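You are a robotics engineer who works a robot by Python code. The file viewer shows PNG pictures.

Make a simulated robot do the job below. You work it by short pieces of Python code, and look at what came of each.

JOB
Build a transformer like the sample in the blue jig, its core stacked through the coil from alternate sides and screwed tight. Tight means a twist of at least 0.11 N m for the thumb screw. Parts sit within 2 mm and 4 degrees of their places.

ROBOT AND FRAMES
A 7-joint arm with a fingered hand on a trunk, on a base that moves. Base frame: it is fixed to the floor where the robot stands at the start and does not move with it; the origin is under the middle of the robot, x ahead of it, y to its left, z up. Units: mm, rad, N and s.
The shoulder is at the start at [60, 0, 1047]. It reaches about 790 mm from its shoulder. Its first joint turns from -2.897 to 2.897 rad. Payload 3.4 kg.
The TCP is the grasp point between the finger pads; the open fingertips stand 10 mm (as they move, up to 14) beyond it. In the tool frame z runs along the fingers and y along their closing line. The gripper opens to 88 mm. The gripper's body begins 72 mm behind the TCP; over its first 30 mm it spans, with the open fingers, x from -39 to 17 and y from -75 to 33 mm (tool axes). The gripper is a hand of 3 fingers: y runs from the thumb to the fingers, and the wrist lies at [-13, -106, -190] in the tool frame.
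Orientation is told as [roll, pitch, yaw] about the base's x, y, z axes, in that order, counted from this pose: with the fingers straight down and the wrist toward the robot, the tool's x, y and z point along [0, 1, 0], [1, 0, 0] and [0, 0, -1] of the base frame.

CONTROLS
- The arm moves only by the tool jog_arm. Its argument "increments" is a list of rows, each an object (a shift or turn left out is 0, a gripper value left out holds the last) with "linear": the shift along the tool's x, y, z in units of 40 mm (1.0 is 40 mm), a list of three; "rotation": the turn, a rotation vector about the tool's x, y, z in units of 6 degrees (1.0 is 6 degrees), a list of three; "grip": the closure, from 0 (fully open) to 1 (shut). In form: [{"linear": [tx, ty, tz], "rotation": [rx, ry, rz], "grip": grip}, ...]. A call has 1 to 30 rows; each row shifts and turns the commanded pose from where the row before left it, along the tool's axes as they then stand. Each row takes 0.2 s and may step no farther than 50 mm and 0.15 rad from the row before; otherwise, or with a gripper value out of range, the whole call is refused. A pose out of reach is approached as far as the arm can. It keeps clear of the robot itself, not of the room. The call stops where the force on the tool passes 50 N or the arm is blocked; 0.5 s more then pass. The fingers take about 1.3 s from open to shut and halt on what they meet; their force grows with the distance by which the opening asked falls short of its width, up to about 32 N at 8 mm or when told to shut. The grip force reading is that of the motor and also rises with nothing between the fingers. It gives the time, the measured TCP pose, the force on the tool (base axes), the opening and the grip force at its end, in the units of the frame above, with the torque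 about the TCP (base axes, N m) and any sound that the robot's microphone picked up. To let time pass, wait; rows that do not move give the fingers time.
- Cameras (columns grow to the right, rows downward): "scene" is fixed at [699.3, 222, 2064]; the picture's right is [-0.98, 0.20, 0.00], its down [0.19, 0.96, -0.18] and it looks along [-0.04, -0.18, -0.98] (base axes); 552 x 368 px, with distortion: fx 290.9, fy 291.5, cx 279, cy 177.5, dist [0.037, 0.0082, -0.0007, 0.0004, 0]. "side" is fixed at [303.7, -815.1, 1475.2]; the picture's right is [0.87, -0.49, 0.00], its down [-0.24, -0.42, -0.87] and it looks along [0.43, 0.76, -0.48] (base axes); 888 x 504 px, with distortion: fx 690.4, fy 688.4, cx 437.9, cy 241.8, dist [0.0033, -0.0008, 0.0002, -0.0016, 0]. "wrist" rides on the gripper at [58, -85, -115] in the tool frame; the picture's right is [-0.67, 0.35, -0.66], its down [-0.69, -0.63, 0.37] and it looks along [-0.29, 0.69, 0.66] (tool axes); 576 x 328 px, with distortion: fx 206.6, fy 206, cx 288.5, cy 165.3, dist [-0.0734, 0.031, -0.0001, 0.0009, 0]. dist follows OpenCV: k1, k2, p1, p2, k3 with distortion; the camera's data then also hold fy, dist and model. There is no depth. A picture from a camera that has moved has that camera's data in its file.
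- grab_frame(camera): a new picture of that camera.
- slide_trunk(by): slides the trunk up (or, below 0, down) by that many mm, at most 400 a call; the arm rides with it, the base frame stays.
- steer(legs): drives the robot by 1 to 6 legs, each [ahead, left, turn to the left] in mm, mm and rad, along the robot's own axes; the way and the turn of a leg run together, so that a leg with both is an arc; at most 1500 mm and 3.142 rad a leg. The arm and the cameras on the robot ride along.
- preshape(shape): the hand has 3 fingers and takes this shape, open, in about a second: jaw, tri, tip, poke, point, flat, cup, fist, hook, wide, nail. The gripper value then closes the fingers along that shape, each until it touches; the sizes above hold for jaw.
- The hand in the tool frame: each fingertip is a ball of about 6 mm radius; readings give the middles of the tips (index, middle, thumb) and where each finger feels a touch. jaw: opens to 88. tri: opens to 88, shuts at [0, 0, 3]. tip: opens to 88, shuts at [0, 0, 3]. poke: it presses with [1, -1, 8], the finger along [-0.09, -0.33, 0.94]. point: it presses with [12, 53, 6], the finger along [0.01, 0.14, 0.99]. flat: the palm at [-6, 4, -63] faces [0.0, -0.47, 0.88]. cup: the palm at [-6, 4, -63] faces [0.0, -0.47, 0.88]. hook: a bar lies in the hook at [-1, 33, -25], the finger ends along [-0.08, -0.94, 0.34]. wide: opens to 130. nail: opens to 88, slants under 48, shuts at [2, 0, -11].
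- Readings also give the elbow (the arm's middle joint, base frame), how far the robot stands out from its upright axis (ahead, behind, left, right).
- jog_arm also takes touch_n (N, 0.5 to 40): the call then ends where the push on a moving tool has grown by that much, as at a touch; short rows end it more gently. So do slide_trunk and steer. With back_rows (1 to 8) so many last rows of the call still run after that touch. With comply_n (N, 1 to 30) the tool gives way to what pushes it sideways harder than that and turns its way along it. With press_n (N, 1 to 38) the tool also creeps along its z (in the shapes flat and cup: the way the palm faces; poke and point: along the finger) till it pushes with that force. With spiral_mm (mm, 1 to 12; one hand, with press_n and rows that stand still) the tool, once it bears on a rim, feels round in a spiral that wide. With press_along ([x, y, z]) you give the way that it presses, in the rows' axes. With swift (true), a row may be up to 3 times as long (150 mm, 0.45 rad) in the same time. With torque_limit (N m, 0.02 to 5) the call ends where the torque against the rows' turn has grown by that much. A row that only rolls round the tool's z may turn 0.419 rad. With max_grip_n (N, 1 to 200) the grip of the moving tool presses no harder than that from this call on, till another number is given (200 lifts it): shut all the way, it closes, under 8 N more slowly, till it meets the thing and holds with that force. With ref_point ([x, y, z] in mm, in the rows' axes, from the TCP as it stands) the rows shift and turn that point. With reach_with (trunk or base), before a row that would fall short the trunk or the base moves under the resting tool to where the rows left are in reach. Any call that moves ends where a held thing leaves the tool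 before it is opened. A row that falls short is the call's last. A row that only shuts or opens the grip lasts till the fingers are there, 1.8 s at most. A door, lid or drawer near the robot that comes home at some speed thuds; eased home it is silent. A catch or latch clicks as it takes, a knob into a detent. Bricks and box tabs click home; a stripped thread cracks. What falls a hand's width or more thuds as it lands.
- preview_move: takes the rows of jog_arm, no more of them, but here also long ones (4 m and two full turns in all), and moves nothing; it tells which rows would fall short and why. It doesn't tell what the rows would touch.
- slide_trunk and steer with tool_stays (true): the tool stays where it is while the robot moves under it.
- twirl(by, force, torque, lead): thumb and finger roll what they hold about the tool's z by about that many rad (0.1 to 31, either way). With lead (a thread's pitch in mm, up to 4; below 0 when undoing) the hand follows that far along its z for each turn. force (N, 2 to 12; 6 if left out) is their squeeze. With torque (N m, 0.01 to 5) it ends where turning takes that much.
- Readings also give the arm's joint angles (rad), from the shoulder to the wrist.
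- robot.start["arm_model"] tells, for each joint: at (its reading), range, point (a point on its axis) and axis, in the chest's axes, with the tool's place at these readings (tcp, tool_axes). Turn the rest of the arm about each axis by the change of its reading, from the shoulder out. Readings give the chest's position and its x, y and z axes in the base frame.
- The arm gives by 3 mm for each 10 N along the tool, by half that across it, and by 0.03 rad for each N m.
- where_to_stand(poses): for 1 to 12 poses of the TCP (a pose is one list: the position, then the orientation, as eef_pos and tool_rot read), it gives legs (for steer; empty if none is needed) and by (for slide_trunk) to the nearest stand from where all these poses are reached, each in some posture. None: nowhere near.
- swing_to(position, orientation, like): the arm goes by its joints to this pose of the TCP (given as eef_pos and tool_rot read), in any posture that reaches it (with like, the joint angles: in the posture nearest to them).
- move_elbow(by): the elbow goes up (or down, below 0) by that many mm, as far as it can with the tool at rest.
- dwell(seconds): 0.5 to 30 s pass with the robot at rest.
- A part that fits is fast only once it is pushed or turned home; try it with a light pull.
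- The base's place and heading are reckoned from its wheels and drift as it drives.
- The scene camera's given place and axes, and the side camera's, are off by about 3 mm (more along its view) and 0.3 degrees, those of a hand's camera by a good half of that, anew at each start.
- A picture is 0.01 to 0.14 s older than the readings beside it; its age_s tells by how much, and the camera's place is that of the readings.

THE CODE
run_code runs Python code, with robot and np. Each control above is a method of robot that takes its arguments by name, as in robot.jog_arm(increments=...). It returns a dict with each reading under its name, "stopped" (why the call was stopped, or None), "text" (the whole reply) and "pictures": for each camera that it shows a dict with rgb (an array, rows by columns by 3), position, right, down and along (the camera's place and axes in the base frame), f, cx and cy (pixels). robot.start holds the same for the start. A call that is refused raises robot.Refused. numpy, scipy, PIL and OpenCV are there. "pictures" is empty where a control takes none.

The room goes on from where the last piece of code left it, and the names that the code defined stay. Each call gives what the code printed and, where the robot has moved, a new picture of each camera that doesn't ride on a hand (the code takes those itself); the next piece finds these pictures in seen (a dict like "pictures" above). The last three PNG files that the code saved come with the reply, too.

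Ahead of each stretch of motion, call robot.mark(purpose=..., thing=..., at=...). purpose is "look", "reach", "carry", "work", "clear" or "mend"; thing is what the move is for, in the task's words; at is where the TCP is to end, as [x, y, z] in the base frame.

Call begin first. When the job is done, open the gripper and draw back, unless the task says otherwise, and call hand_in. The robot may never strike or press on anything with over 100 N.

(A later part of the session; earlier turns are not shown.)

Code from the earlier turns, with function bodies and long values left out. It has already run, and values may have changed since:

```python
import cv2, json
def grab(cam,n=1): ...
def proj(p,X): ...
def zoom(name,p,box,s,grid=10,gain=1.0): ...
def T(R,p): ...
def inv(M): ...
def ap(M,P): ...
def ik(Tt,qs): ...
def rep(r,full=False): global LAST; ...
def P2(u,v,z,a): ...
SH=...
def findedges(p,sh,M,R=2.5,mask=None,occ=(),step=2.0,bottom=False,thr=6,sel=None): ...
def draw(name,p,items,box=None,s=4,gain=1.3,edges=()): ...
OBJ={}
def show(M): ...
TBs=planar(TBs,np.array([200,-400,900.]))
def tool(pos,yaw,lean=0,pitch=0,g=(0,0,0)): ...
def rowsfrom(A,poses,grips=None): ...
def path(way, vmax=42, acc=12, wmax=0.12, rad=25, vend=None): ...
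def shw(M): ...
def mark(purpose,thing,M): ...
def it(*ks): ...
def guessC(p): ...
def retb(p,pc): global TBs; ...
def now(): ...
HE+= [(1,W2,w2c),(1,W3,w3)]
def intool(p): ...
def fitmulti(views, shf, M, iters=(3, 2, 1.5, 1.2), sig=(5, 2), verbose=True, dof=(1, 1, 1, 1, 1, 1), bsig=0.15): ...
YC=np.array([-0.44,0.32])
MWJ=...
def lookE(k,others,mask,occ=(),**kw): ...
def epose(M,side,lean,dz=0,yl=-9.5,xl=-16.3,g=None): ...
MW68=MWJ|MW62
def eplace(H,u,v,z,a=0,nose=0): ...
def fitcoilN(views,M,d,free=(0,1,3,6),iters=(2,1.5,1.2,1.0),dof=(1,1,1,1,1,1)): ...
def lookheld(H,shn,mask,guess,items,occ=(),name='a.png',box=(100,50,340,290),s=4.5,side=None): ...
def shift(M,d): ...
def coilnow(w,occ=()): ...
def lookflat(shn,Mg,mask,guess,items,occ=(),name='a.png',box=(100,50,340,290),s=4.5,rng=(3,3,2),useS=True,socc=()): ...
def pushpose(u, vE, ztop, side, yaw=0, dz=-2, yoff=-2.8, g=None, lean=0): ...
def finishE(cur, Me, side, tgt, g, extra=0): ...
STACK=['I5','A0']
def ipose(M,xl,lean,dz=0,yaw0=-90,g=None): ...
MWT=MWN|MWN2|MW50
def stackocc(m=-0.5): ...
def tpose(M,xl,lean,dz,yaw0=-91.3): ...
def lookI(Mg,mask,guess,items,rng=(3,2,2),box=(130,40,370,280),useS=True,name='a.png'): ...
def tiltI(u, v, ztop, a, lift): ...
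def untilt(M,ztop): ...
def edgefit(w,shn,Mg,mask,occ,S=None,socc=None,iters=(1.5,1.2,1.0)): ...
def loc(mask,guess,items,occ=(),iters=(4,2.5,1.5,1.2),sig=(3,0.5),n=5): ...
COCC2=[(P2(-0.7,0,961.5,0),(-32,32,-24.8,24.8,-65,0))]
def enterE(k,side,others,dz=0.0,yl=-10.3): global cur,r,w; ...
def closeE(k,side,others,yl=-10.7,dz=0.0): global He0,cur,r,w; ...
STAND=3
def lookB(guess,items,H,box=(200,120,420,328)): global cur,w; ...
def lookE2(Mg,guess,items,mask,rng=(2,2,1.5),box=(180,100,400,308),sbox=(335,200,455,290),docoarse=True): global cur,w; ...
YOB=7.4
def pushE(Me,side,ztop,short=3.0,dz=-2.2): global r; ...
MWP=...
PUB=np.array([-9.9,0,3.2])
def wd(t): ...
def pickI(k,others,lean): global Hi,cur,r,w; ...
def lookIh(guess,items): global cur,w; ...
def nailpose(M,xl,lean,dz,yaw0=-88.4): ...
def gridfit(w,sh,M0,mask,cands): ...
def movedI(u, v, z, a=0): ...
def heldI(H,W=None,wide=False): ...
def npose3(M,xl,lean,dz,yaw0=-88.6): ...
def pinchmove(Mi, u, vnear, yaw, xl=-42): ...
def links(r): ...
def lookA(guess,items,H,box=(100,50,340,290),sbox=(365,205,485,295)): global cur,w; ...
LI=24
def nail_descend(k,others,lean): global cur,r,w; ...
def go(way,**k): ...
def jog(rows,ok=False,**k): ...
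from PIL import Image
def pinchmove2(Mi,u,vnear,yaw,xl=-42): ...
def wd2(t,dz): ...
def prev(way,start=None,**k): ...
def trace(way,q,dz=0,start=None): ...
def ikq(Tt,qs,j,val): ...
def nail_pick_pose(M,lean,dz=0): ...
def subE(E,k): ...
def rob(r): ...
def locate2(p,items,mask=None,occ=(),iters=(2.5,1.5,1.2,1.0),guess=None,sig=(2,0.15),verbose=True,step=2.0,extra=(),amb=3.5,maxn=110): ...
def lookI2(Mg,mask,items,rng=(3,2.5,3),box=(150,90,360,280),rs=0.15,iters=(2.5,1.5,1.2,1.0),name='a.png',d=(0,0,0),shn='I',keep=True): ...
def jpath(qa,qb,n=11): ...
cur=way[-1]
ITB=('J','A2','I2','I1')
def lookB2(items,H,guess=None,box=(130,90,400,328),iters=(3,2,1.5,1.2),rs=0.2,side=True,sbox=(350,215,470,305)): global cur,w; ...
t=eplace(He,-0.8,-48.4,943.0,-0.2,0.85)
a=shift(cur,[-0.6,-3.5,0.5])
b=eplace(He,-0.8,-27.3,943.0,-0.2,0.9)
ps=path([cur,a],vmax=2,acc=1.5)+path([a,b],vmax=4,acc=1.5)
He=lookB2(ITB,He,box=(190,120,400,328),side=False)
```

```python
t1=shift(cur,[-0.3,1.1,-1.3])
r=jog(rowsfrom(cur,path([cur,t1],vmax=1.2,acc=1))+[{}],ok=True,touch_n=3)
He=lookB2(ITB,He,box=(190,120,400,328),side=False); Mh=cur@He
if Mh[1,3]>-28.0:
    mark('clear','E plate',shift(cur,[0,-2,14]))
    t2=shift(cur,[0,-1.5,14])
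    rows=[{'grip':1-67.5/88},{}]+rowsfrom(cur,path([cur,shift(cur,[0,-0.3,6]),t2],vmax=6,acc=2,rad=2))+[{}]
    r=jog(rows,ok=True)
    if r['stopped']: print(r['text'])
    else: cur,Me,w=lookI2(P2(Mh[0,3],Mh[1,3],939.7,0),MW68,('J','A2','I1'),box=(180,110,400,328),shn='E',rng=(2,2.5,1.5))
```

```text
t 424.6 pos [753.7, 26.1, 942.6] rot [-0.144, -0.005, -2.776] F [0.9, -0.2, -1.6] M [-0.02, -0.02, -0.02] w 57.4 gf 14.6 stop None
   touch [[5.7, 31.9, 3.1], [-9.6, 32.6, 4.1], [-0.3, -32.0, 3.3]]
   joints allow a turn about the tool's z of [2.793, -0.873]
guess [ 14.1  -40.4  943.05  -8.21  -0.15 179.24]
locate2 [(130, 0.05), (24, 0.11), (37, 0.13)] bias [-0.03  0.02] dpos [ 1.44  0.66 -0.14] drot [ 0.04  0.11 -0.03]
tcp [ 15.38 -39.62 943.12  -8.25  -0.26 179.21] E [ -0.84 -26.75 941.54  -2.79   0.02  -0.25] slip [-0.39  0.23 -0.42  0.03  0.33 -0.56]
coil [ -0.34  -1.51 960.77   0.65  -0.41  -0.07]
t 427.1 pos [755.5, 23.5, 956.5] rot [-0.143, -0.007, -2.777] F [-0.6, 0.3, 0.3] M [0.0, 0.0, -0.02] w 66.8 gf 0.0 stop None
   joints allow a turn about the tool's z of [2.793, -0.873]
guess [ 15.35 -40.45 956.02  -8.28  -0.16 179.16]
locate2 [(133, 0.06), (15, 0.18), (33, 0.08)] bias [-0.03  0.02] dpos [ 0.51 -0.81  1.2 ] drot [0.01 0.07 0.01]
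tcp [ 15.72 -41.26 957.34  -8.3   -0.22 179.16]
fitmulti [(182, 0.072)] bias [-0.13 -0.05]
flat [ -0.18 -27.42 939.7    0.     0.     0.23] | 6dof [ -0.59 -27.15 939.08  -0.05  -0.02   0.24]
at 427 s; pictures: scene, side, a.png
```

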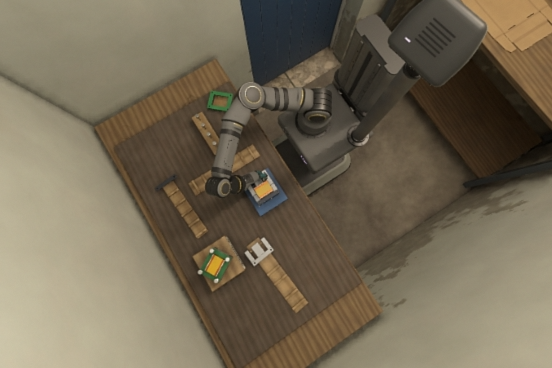

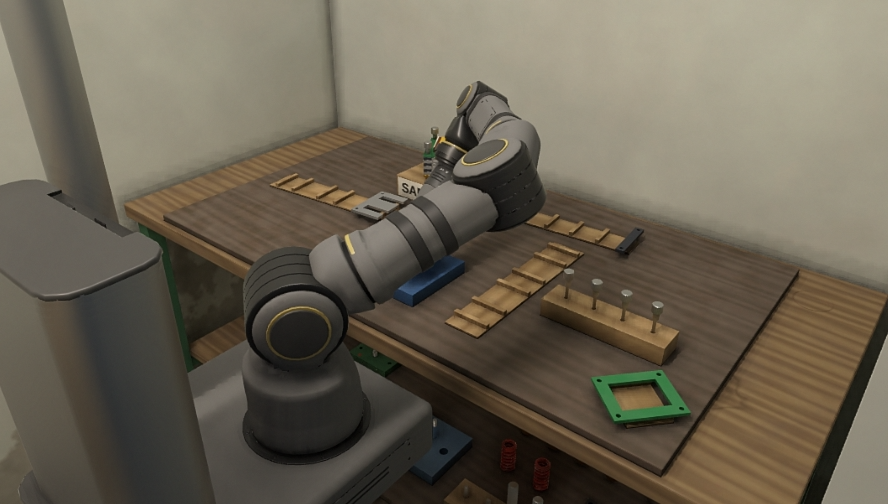

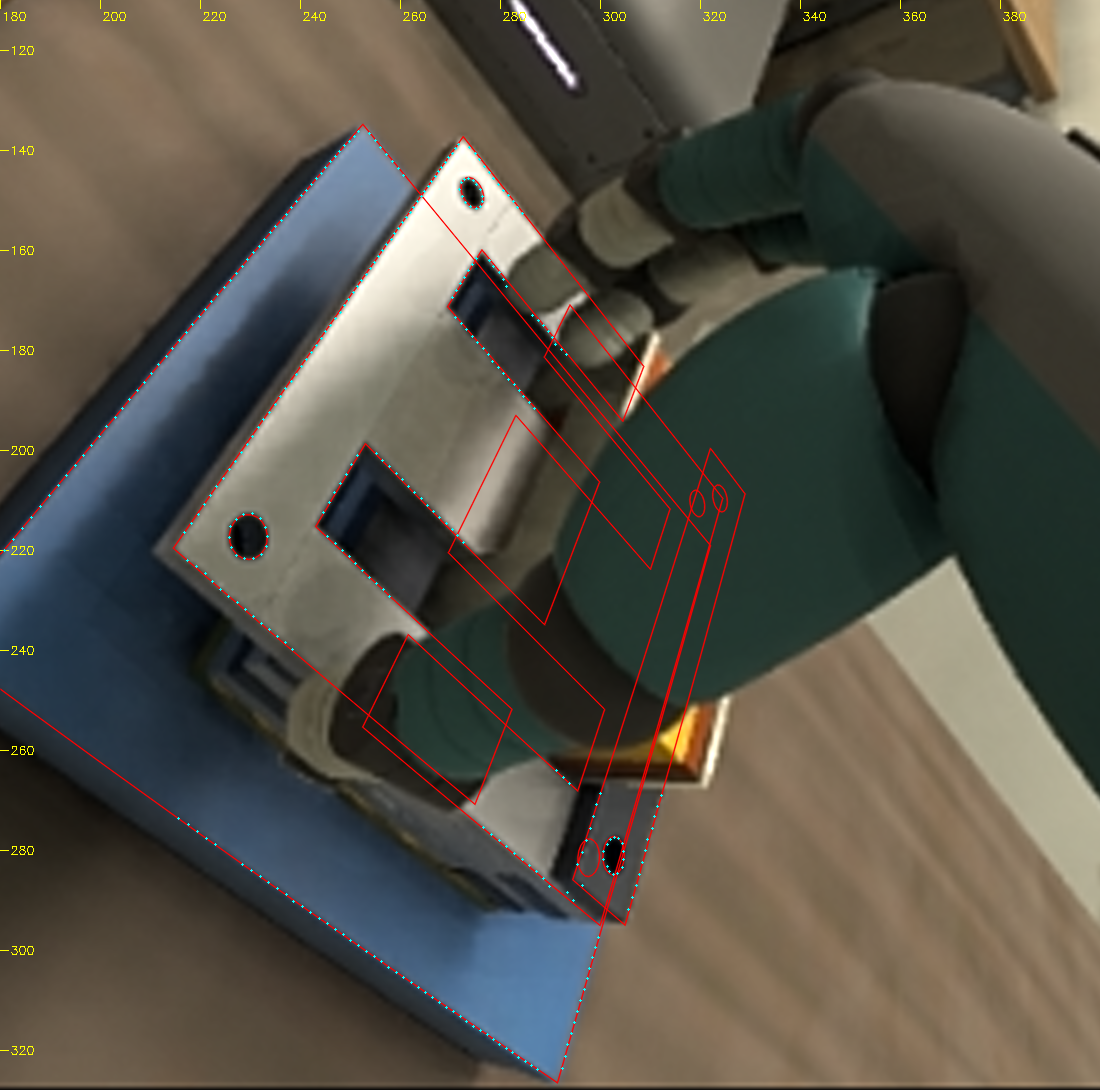

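```python
def pushE2(Me,ztop,short=3.0,dz=-2.0,u=-0.55):
    global r
    sp=ap(Me,[0,-40,0]); ya=show(Me)[5]
    b1=tool([sp[0],sp[1]-4,ztop+12],180+ya+YOB,0,0,PUB); b2=shift(b1,[0,0,dz-12])
    b3=tool([u,YC[1]-(40+short),ztop+dz],180+YOB,0,0,PUB)
    mark('work','E plate',shift(b3,[0,short,0]))
    ps=path([cur,b1,b2],vmax=20,acc=6,rad=6,vend=3)+path([b2,b3],vmax=4,acc=2)
    rows=rowsfrom(cur,ps,[1-50/88]*len(ps))+[{}]
    pv=robot.preview_move(increments=rows)['text']
    if not pv.startswith('every'): print(pv); return None
    r=robot.jog_arm(increments=rows); rep(r); print(r['joint angles']); return b3
Me=P2(-0.4,-27.3,939.6,0.23)
b3=pushE2(Me,939.6)
if b3 is not None:
    cur,Me,w=lookI2(P2(-0.5,-3.8,939.6,0),MWP,('J','I1'),box=(170,130,400,328),shn='E',rng=(2,2.5,1.5),rs=0.1); print('tips',ap(cur,np.array(r['fingertips'])),ap(cur,PUB),r.get('touch'))
```

```text
t 430.9 pos [745.1, 7.6, 940.3] rot [0.002, -0.004, -2.628] F [0.1, -0.6, 0.1] M [0.02, -0.01, 0.03] w 49.2 gf 0.1 stop None
   joints allow a turn about the tool's z of [2.793, -0.873]
[0.562, 1.087, 1.339, 1.532, -0.635, 1.873, -2.386]
guess [   0.11  -52.58  941.35    0.14   -0.07 -172.24]
locate2 [(79, 0.09), (12, 0.13)] bias [-0.01  0.01] dpos [ 0.44  0.37 -0.61] drot [-0.01  0.02 -0.02]
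tcp [   0.53  -52.2   940.77    0.15   -0.09 -172.25]
fitmulti [(92, 0.068)] bias [-0.18 -0.02]
flat [ -0.58  -2.4  939.6    0.     0.     0.13] | 6dof [ -1.09  -1.56 938.1   -0.03  -0.3    0.09]
tips [[-29.74 -61.16 938.23]
 [-31.38 -47.66 937.29]
 [ 32.32 -47.78 937.51]] [ -0.81 -42.4  937.54] None
at 431 s; pictures: scene, side, a.png
```

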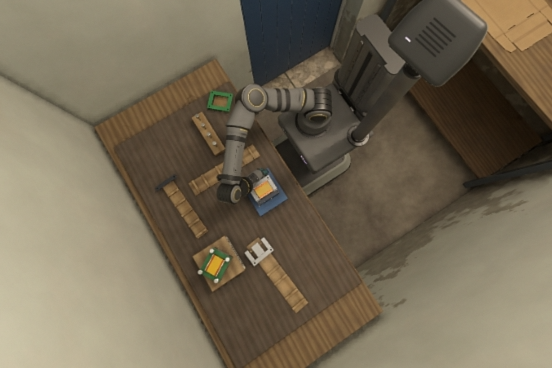

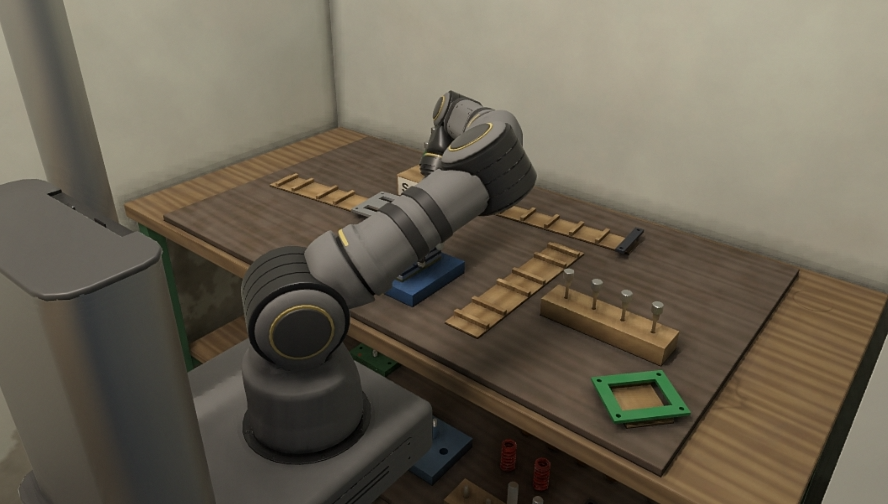

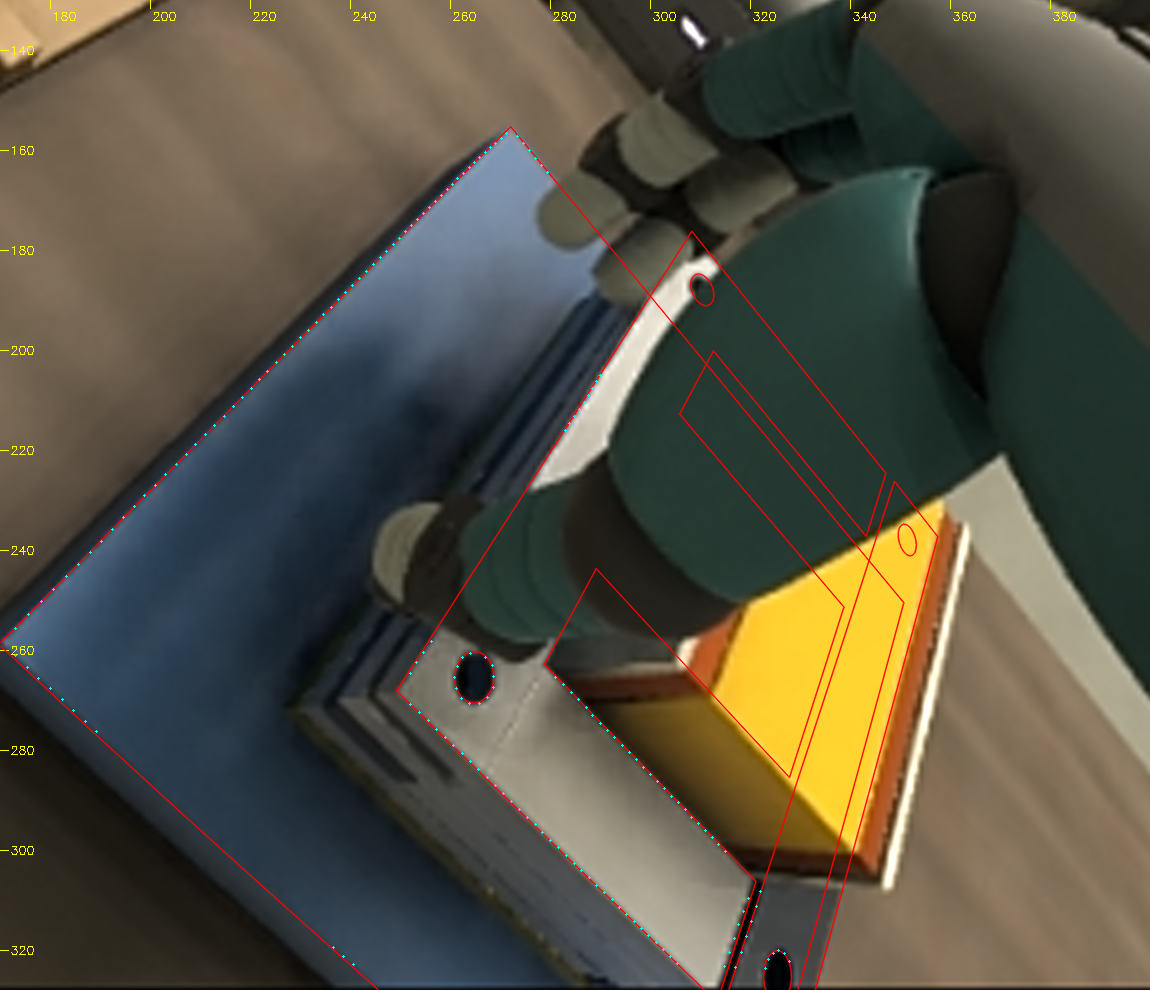

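```python
t=shift(cur,[0.1,2.1,0.2])
r=go([t],start=cur,vmax=1.0,acc=0.8,extra=[{}])
cur,Me,w=lookI2(P2(-0.5,-0.2,939.6,0),MWP,('J',),box=(170,130,400,328),shn='E',rng=(1.5,1.5,1),rs=0.1); print('tips',ap(cur,np.array(r['fingertips'])),ap(cur,PUB),r.get('touch'))
zoom('b.png',w,(215,235,345,328),9,gain=1.8)
```

```text
t 431.8 pos [744.7, 10.0, 940.7] rot [0.002, -0.004, -2.628] F [0.9, -1.4, 0.3] M [0.02, -0.03, 0.02] w 49.5 gf 0.1 stop None
   touch [None, None, [-5.9, -33.5, 2.2]]
   joints allow a turn about the tool's z of [2.793, -0.873]
  now [   0.89  -50.57  942.65    0.1    -0.03 -172.33] err [ 0.27 -0.47  1.69] q [ 0.56  1.09  1.34  1.53 -0.64  1.87 -2.38] tips [[4.8, 31.2, 2.6], [-8.8, 31.0, 3.5], [-0.1, -32.1, 3.2]]
guess [   0.89  -50.57  942.65    0.1    -0.03 -172.33]
locate2 [(78, 0.04)] bias [0.01 0.  ] dpos [ 0.03  0.02 -1.2 ] drot [-0.   -0.01  0.01]
tcp [   0.94  -50.56  941.44    0.1    -0.02 -172.32]
fitmulti [(96, 0.071)] bias [-0.09 -0.05]
flat [ -0.43  -0.4  939.6    0.     0.     0.07] | 6dof [ -0.65  -0.15 939.12  -0.31   0.08   0.15]
tips [[-29.34 -59.49 938.86]
 [-30.96 -45.99 937.93]
 [ 32.74 -46.18 938.22]] [ -0.38 -40.76 938.22] [None, None, [-5.9, -33.5, 2.2]]
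at 432 s; pictures: scene, side, a.png, b.png
```

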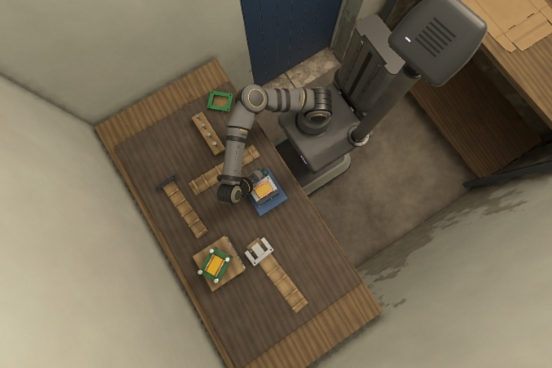

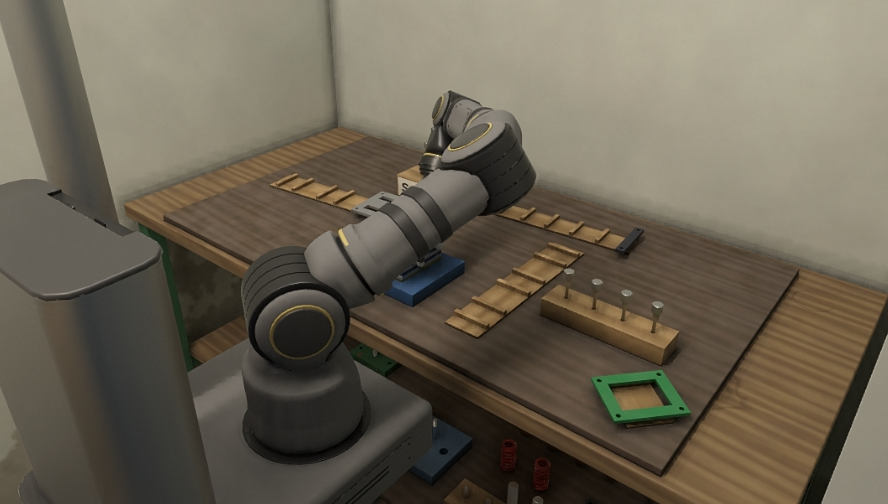

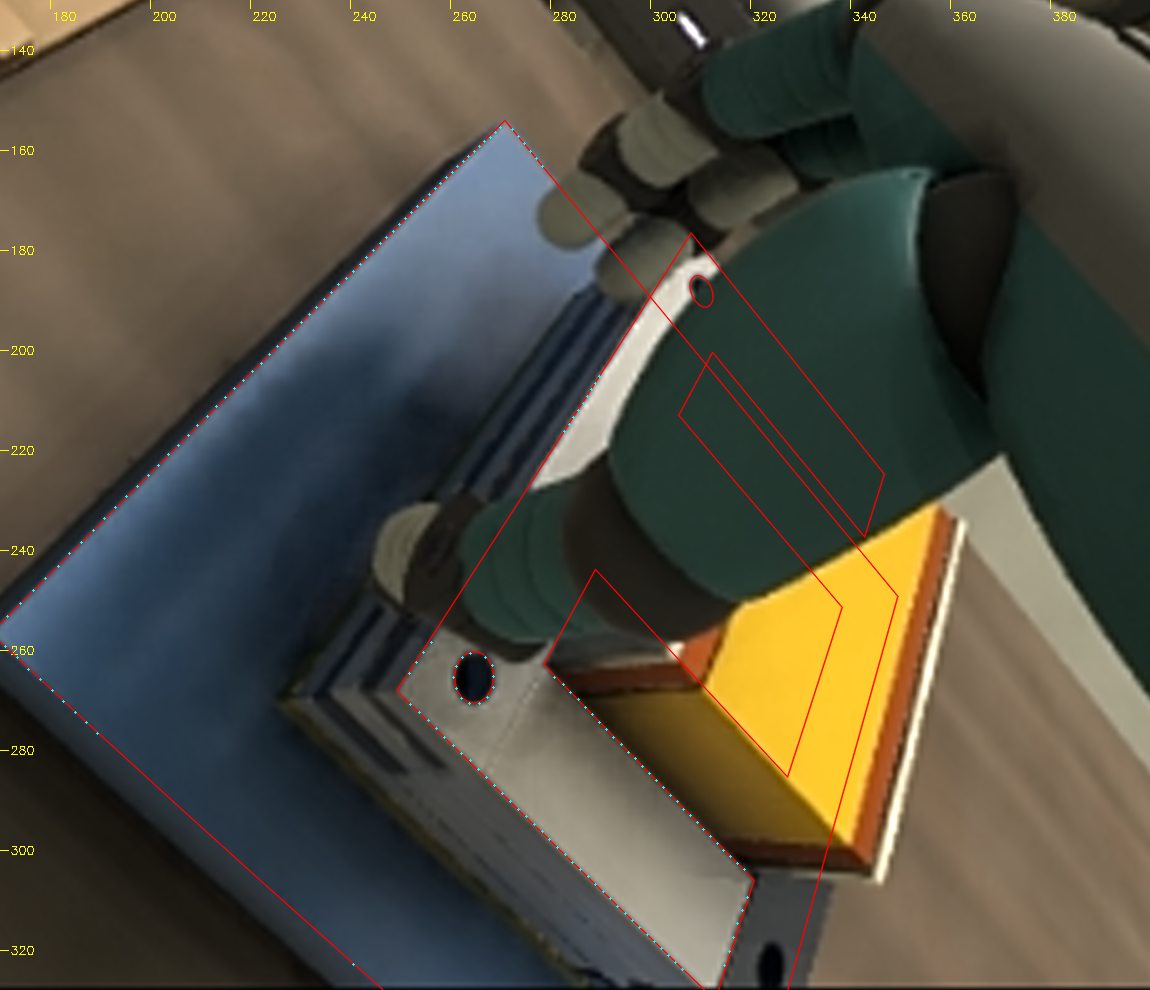

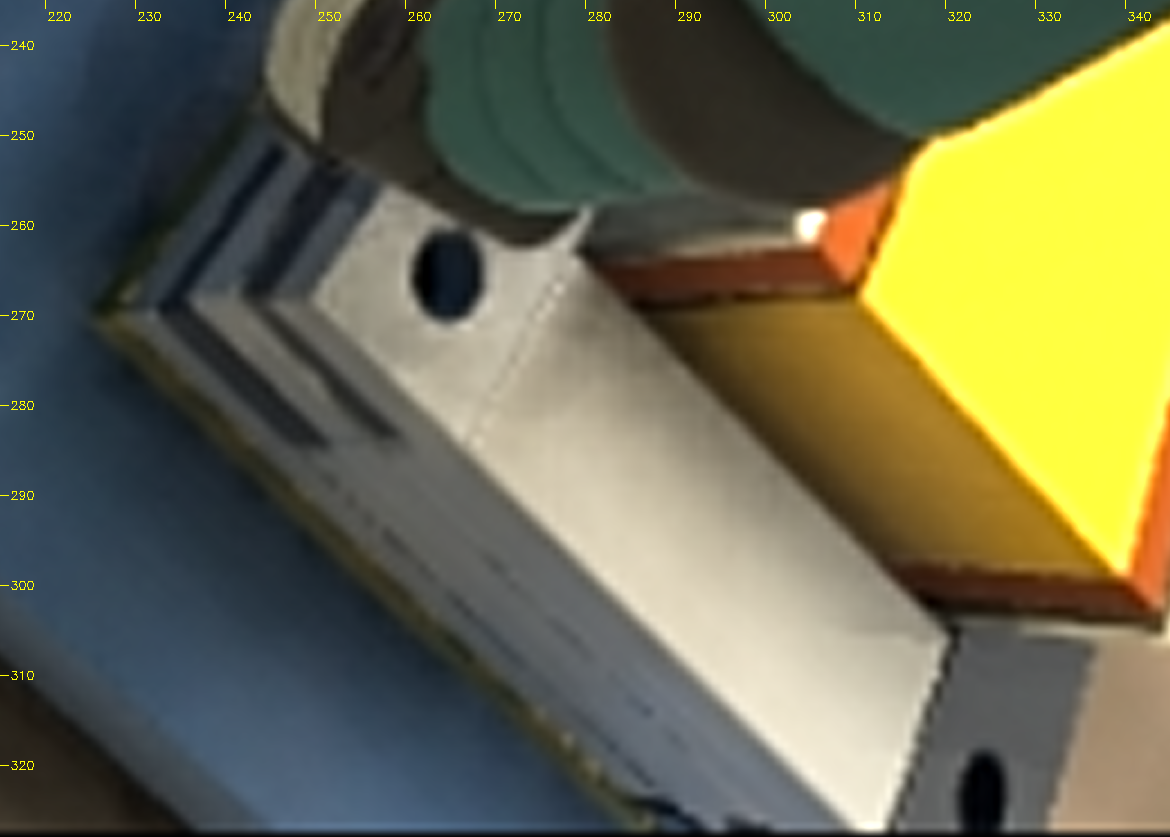

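```python
Mi1,E=fitmulti([(w,MWP,COCC2,1,lambda P,N,K,ID:(P[:,0]>28))],SH['I'],P2(-0.96,31.9,939.6,-0.3),iters=(1.6,1.2,1.0),dof=(1,1,0,0,0,0)); print('I1',show(Mi1))
box=(218,245,290,300); s=16
o=zoom(None,w,box,s,gain=2.2)
for z in (910,916,922,927.85,933.7,939.6):
    Pw=np.array([[25,-39.85,z],[47.5,-39.85,z],[47.5,-5,z]])
    for a,b in ((0,1),(1,2)):
        L=Pw[a]+(Pw[b]-Pw[a])*np.linspace(0,1,10)[:,None]
        cv2.polylines(o,[np.round((proj(w,L)-box[:2])*s*16).astype(np.int32)],False,(255,0,0),1,cv2.LINE_AA,4)
Image.fromarray(o).save('a.png')
```

```text
fitmulti [(20, 0.162)] bias [0.2  0.16]
I1 [ -0.93  31.81 939.6    0.     0.    -0.3 ]
at 432 s; pictures: a.png
```

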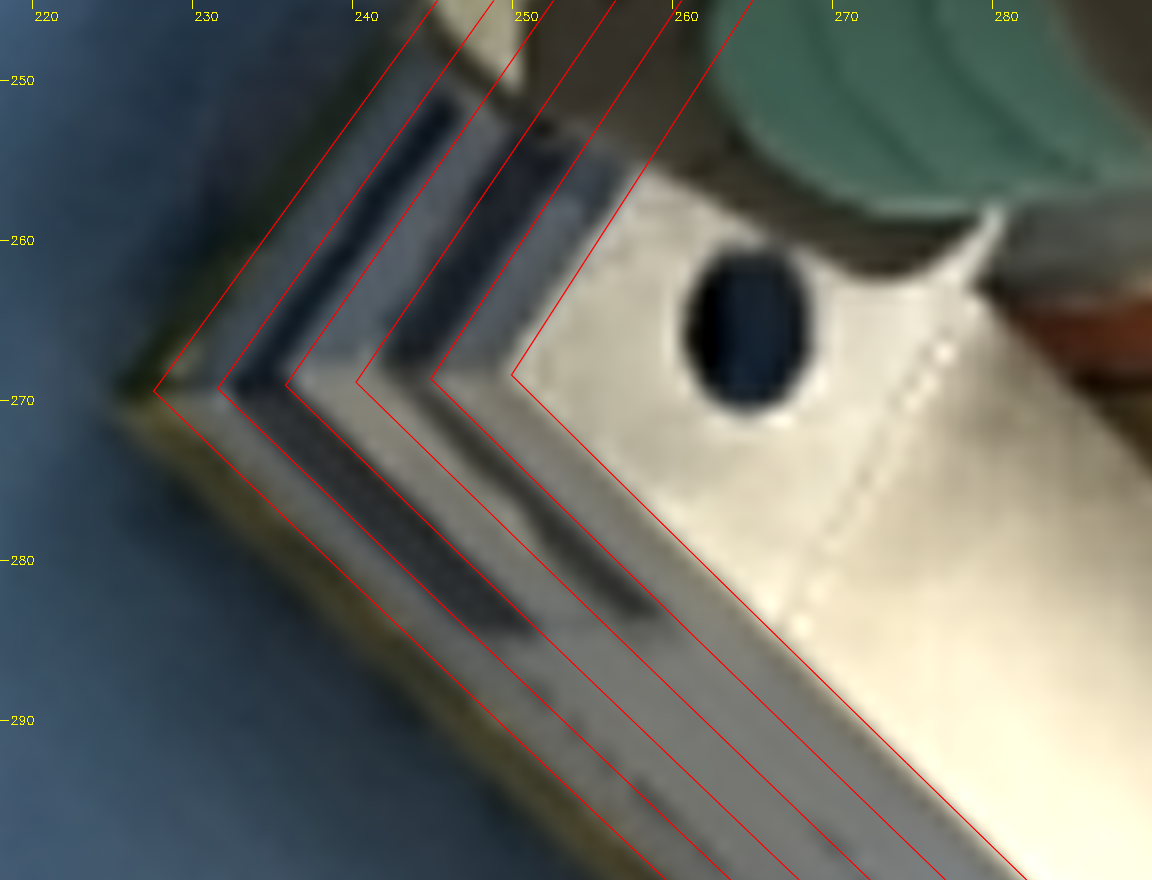

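```python
OBJ['B1']=('E',P2(-0.55,-0.2,939.55,0.1)); OBJ['I1']=('I',P2(-0.95,31.85,939.55,-0.1)); STACK.append('B1')
mark('clear','E plate',shift(cur,[12,-25,36]))
t=shift(cur,[0,-7,4]); r=jog(rowsfrom(cur,path([cur,t],vmax=6,acc=3)),ok=True)
if r['stopped']: print(r['text']); t=now()
cur=t
hv=nail_pick_pose(OBJ['I0'][1],24,30); mark('reach','I plate',nail_pick_pose(OBJ['I0'][1],24))
way=[tool([25,-75,968],178,0),tool([75,-100,978],148,0),tool([150,-130,982],90,2),tool([232,-185,970],10,8),shift(hv,[-22,16,16]),hv]
ps=path([cur]+way,vmax=42,acc=12,vend=7,wmax=0.149); rows=rowsfrom(cur,ps); print(len(rows),[round(wd(x)) for x in way])
print(robot.preview_move(increments=rowsfrom(cur,ps[1::2]+[ps[-1]]))['text'])
Cch=inv(TBs)@T(np.array(LAST['chest axes']).T,LAST['chest position']); qn=np.array(LAST['joint angles'])
qa,e=ik(inv(Cch)@tool([20,-72,975],183,0),qn)
tt=shift(hv,[-15,10,45])
for q3 in (-0.3,0.2,0.7):
    qb,e=ikq(inv(Cch)@tt,np.array([0,1.1,q3,0.9,-0.5,1.0,1.9]),2,q3); print(q3,qb.round(2),round(e,2)); jpath(qa,qb,9)
```

```text
t 432.8 pos [746.3, 3.1, 944.5] rot [0.001, -0.004, -2.628] F [-0.3, -0.5, 0.0] M [0.02, 0.04, 0.01] w 49.8 gf 0.0 stop None
   joints allow a turn about the tool's z of [2.793, -0.698]
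38 [481, 517, 524, 488, 533, 554]
every row is in reach
fingertips at the last pose, as now bent (base frame): [[1132.0, -83.0, 920.0], [1120.0, -88.0, 914.0], [1099.0, -29.0, 918.0]]
-0.3 [-0.15  0.95 -0.3   0.9  -0.47  0.93  1.85] 0.0
   0.0 [  20.  -72.  975.   -0.    0. -177.] elbow [-123. -243. 1179.]
   0.12 [ 35. -89. 938.  20.   7. 153.] elbow [-115. -226. 1176.]
   0.25 [  46. -106.  909.   33.   24.  124.] elbow [-108. -210. 1174.]
   0.38 [  61. -121.  886.   32.   45.   91.] elbow [-103. -194. 1172.]
   0.5 [  87. -137.  867.    6.   56.   39.] elbow [-100. -178. 1171.]
   0.62 [ 127. -157.  857.  -20.   45.  -13.] elbow [ -98. -163. 1172.]
   0.75 [ 183. -184.  866.  -19.   24.  -42.] elbow [ -98. -149. 1174.]
   0.88 [ 245. -214.  902.   -2.    6.  -64.] elbow [-100. -134. 1176.]
   1.0 [ 304. -239.  969.   24.   -0.  -85.] elbow [-103. -120. 1181.]
0.2 [ 0.09  0.94  0.2   0.9  -0.93  1.04  2.  ] 0.0
   0.0 [  20.  -72.  975.   -0.    0. -177.] elbow [-123. -243. 1179.]
   0.12 [ 42. -94. 950.  19.  10. 153.] elbow [-118. -231. 1178.]
   0.25 [  59. -114.  931.   29.   28.  123.] elbow [-113. -220. 1177.]
   0.38 [  78. -129.  915.   24.   47.   87.] elbow [-109. -209. 1177.]
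   0.5 [ 106. -142.  901.   -3.   53.   34.] elbow [-106. -198. 1177.]
   0.62 [ 145. -158.  892.  -21.   39.  -11.] elbow [-104. -187. 1177.]
   0.75 [ 196. -181.  896.  -18.   20.  -40.] elbow [-103. -177. 1178.]
   0.88 [ 252. -210.  921.   -1.    5.  -63.] elbow [-103. -167. 1180.]
   1.0 [ 304. -239.  969.   24.    0.  -85.] elbow [-103. -157. 1182.]
0.7 [ 0.31  1.03  0.7   0.9  -1.36  1.19  2.08] 0.0
   0.0 [  20.  -72.  975.   -0.    0. -177.] elbow [-123. -243. 1179.]
   0.12 [ 48. -99. 960.  19.  12. 153.] elbow [-120. -237. 1177.]
   0.25 [  69. -121.  949.   27.   31.  123.] elbow [-116. -230. 1176.]
   0.38 [  90. -137.  939.   18.   47.   84.] elbow [-113. -224. 1174.]
   0.5 [ 118. -148.  928.   -8.   50.   32.] elbow [-110. -218. 1172.]
   0.62 [ 156. -162.  920.  -21.   36.   -9.] elbow [-107. -212. 1171.]
   0.75 [ 204. -181.  920.  -16.   17.  -38.] elbow [-105. -206. 1170.]
   0.88 [ 256. -208.  936.    0.    4.  -62.] elbow [-103. -200. 1169.]
   1.0 [ 304. -239.  969.   24.    0.  -85.] elbow [-101. -194. 1168.]
at 433 s; pictures: scene, side
```

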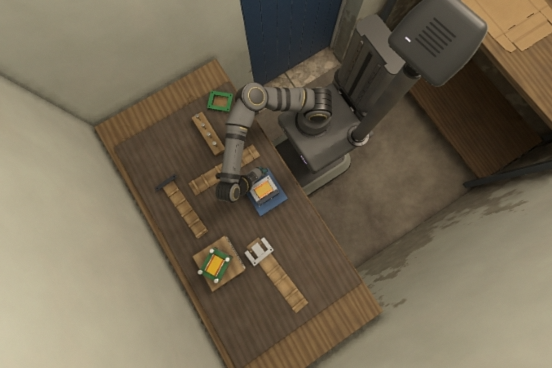

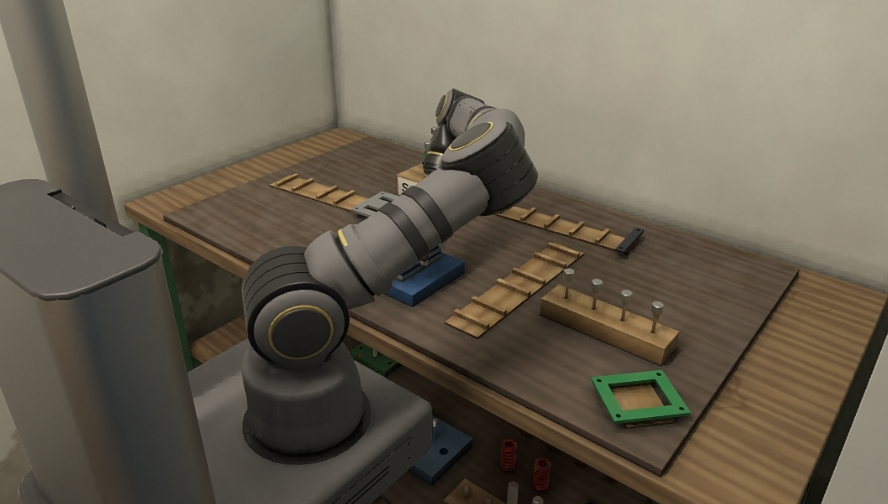

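```python
ps=path([cur]+way,vmax=52,acc=13,vend=8,wmax=0.195); rows=rowsfrom(cur,ps); print(len(rows),max(np.linalg.norm(x['rotation'])*np.radians(6) for x in rows))
assert len(rows)<=30
r=jog(rows,swift=True); print(r['joint angles'])
r=robot.preshape(shape='nail'); rep(r)
w,cur=lookE('I0',(),MWJ|MWT,box=(170,70,370,270),s=5)
```

```text
30 0.19458240506184163
t 439.2 pos [1112.3, -57.5, 921.3] rot [0.41, 0.002, -1.104] F [-0.9, -1.2, -0.2] M [0.02, 0.01, 0.03] w 49.8 gf 0.2 stop None
   joints allow a turn about the tool's z of [0.175, -2.443]
[-0.164, 1.141, -0.469, 0.749, -0.258, 0.897, 1.787]
t 440.1 pos [1112.3, -57.1, 921.3] rot [0.412, 0.002, -1.103] F [0.6, 0.4, 0.0] M [-0.02, -0.05, -0.02] w 83.8 gf 0.1 stop None
locate n 35 mad 0.057 bias [-0.01  0.01] dpos [-0.19  0.85  1.39] drot [-0.02 -0.02  0.  ]
fit n 42 mad 0.059 bias [-0.    0.01] sd [   0.11    0.21 1000.    570.    570.      0.34]
I0 moved [ 0.01 -0.    0.    0.    0.   -0.01] tcp [ 318.72 -249.85  921.67   23.6     0.25  -84.86]
at 440 s; pictures: scene, side, a.png
```

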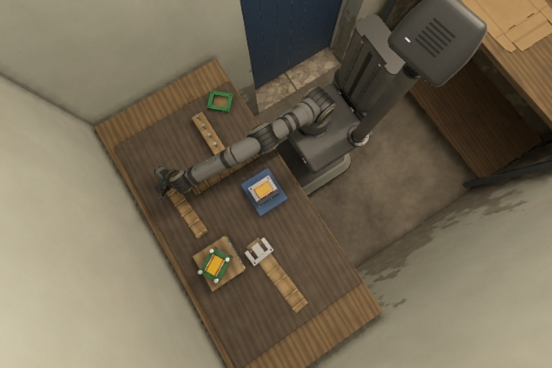

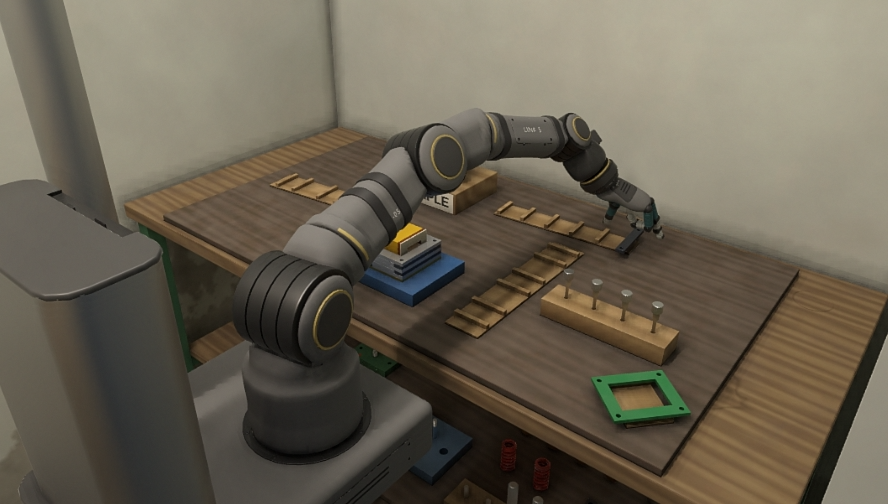

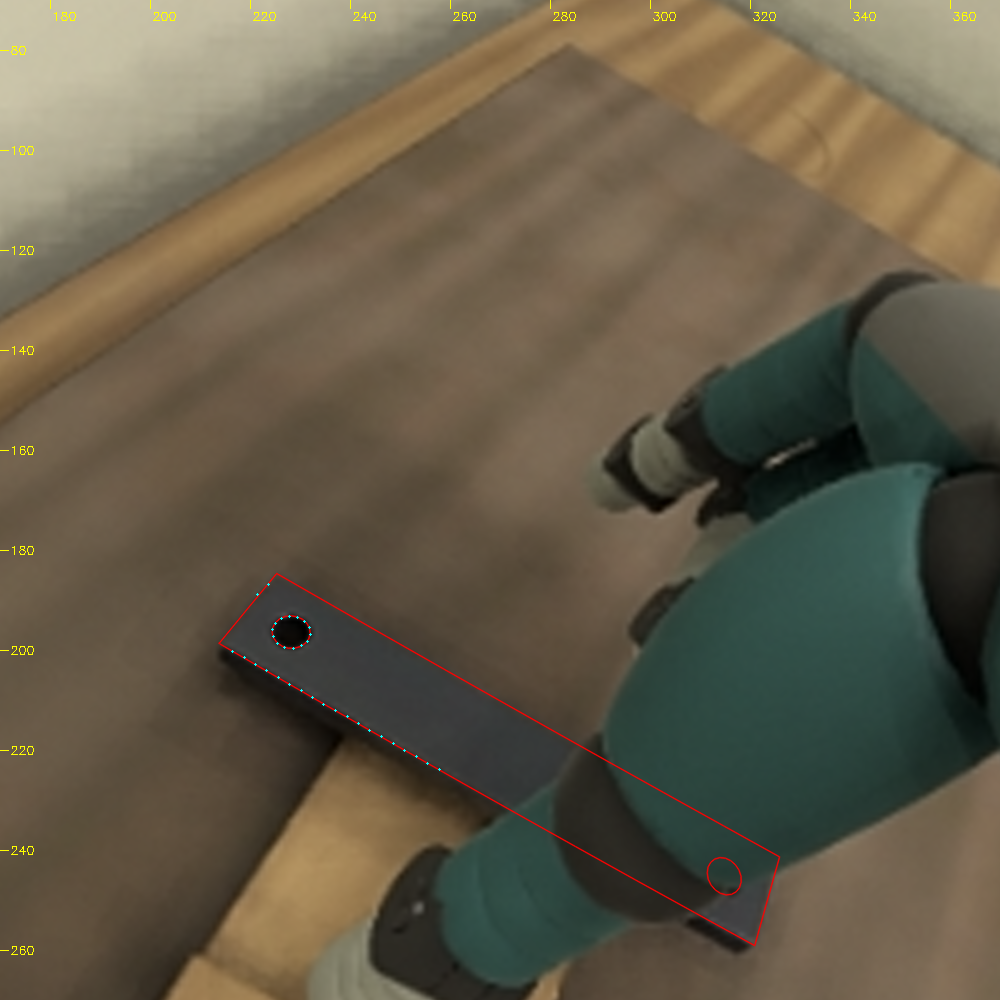

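```python
D0=findedges.__defaults__; print(D0)
def setthr(t): findedges.__defaults__=D0[:5]+(t,)+D0[6:]
setthr(2.0)
W=grab('wrist',12)
mk=(MWJ|MWT).copy(); mk[252:265,303:326]=False
w,Es=locate2(W,it('I0'),mk,guess=guessC(W),sig=(2,0.15),iters=(1.5,1.2,1.0),step=1.5); cur=retb(W,w); HE.append((STAND,W,w)); print(shw(cur))
draw('b.png',w,it('I0'),(200,170,340,270),7,gain=2,edges=Es)
gp=nail_pick_pose(OBJ['I0'][1],LI,1.0)
ps=path([cur,gp],vmax=6,acc=1.0,vend=2)
r=jog(rowsfrom(cur,ps,[1-25/88]*len(ps))+[{}])
W=grab('wrist',12)
w,Es=locate2(W,it('I0'),MWT,guess=guessC(W),sig=(1.5,0.15),iters=(2.5,1.5,1.2,1.0),step=1.5); cur=retb(W,w); HE.append((STAND,W,w)); print(shw(cur),shw(gp))
draw('a.png',w,it('I0'),(190,130,350,260),7,gain=2,edges=Es)
gp=nail_pick_pose(OBJ['I0'][1],LI,-0.5); print('corr',gp[:3,3]-cur[:3,3])
```

```text
(2.5, None, (), 2.0, False, 6, None)
locate2 [(81, 0.1)] bias [-0.  0.] dpos [-0.03 -0.    0.09] drot [-0.    0.01  0.02]
[ 318.71 -249.86  921.76   23.58    0.27  -84.83]
t 443.8 pos [1113.1, -56.8, 893.7] rot [0.42, -0.003, -1.102] F [-0.6, 1.0, 0.0] M [0.0, 0.01, 0.01] w 25.3 gf 0.1 stop None
   joints allow a turn about the tool's z of [0.175, -2.443]
locate2 [(75, 0.08)] bias [-0.   -0.01] dpos [-0.11  0.3  -0.24] drot [0.01 0.01 0.  ]
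[ 319.24 -247.94  896.11   24.01   -0.02  -84.8 ] [ 318.9  -248.78  894.82   24.      0.    -84.74]
corr [-0.34 -0.84 -2.79]
at 444 s; pictures: scene, side, b.png, a.png
```

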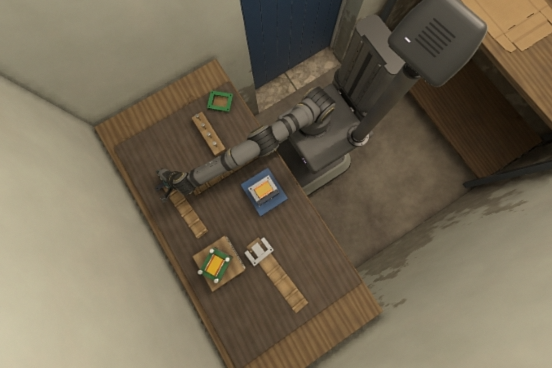

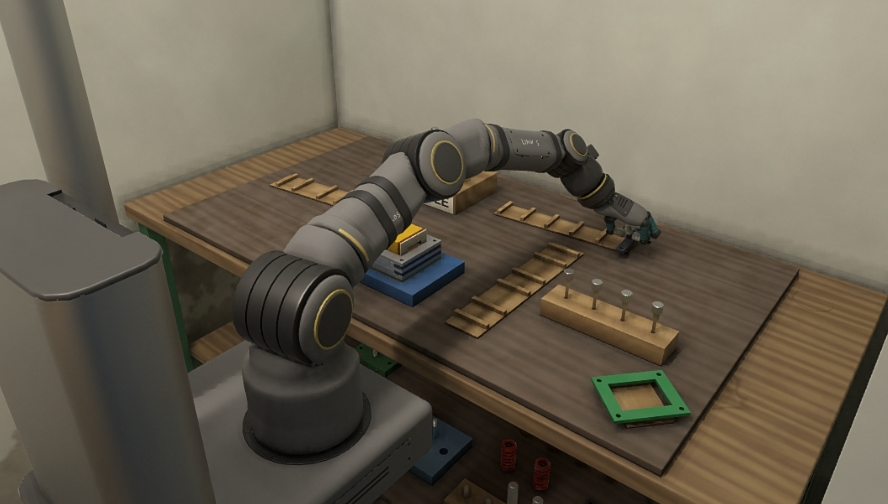

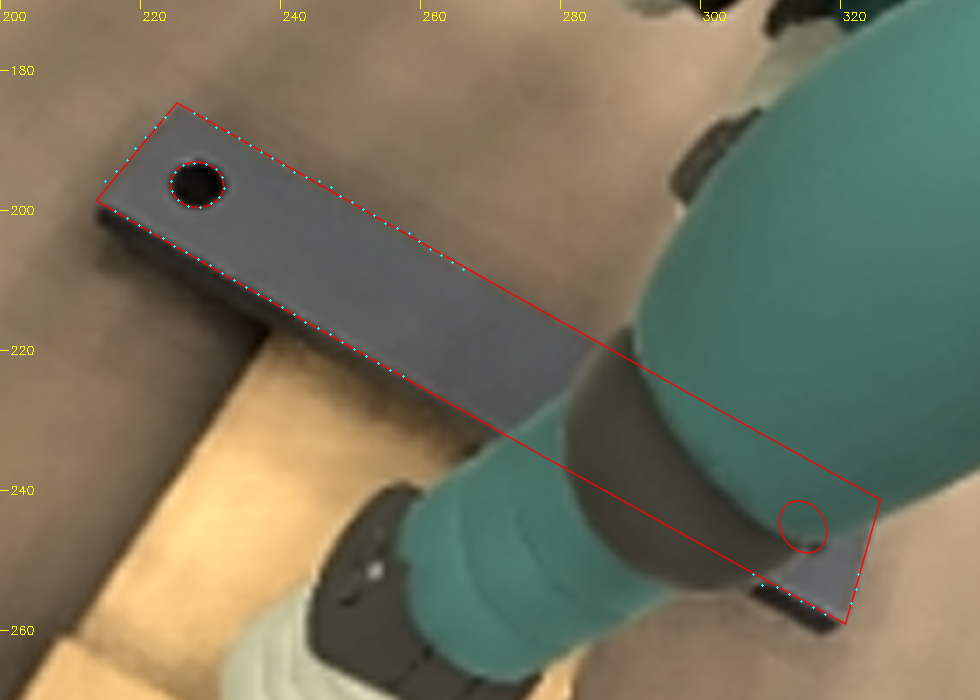

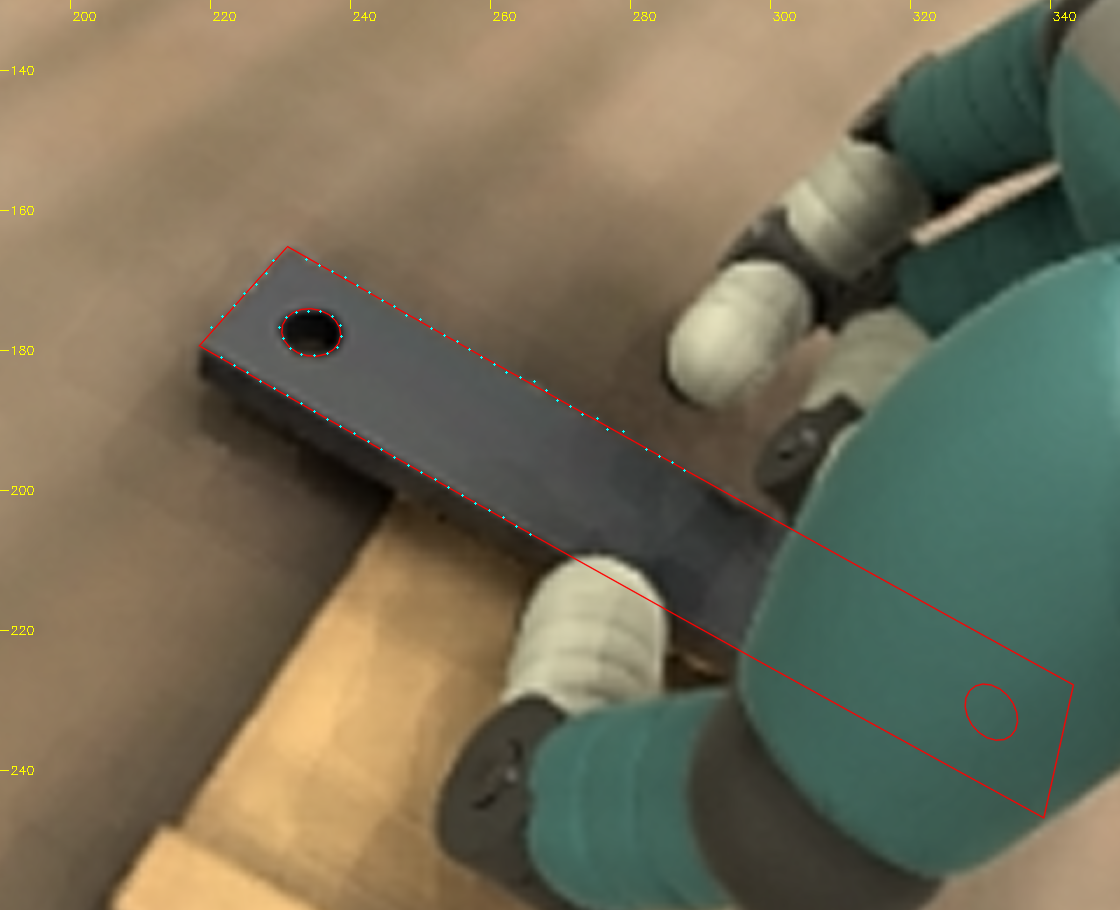

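```python
cur=shift(cur,[-0.05,-0.55,-0.8])
r=robot.jog_arm(increments=rowsfrom(cur,[gp])+[{},{'grip':1},{},{},{}],max_grip_n=6); rep(r); cur=gp
Hi0=inv(cur)@OBJ['I0'][1]
Hi,E,W=heldI(Hi0)
if r.get('touch') and r['touch'][0] is not None and r['touch'][2] is not None:
    mark('carry','I plate',P2(40,-33,942,0))
    up=shift(cur,[0,0,10])
    r=go([up],start=cur,vmax=5,acc=2,extra=[{}]); cur=up
    Hi,E,W=heldI(Hi,wide=True)
print(show(cur@Hi))
draw('a.png',intool(W),[(SH['I'],Hi)],(190,110,350,270),6,edges=E)
MIc=cur@Hi; CIc=cur; setthr(6)
```

```text
t 446.3 pos [1113.0, -57.6, 892.6] rot [0.42, -0.003, -1.102] F [-0.1, 1.3, 2.2] M [0.02, -0.01, 0.0] w 11.2 gf 5.9 stop None
   mean force [0.02, 0.04, 0.6]
   touch [[-0.3, 6.3, -6.0], None, [-0.8, -10.0, -6.8]]
   joints allow a turn about the tool's z of [0.175, -2.443]
fitmulti [(76, 0.109)] bias [ 0.02 -0.04]
slip [ 0.44 -0.09 -1.03  0.86 -0.43  0.3 ] H [  -0.16   -2.21   -6.8  -179.45  -23.57    0.76]
t 447.6 pos [1112.0, -58.3, 901.7] rot [0.418, -0.004, -1.103] F [-0.2, -0.7, -1.0] M [-0.04, -0.04, -0.01] w 11.0 gf 6.5 stop None
   touch [[0.3, 5.7, -6.8], None, [-1.8, -9.1, -6.0]]
   joints allow a turn about the tool's z of [0.175, -2.443]
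  now [ 316.88 -246.43  902.43   23.98    0.02  -84.88] err [-2.02  2.35 -0.89] q [-0.18  1.17 -0.48  0.78 -0.27  0.85  1.83] tips [[3.2, 10.1, -10.1], [-6.8, -1.2, -49.2], [2.1, -13.7, -12.1]]
fitmulti [(78, 0.09)] bias [0.06 0.01]
slip [ 0.52 -0.95 -1.09  1.11  1.76  0.34] H [  -0.14   -1.28   -5.58 -178.18  -25.33    0.37]
[ 316.4  -247.73  908.36    1.97    1.33    4.93]
at 448 s; pictures: scene, side, a.png
```

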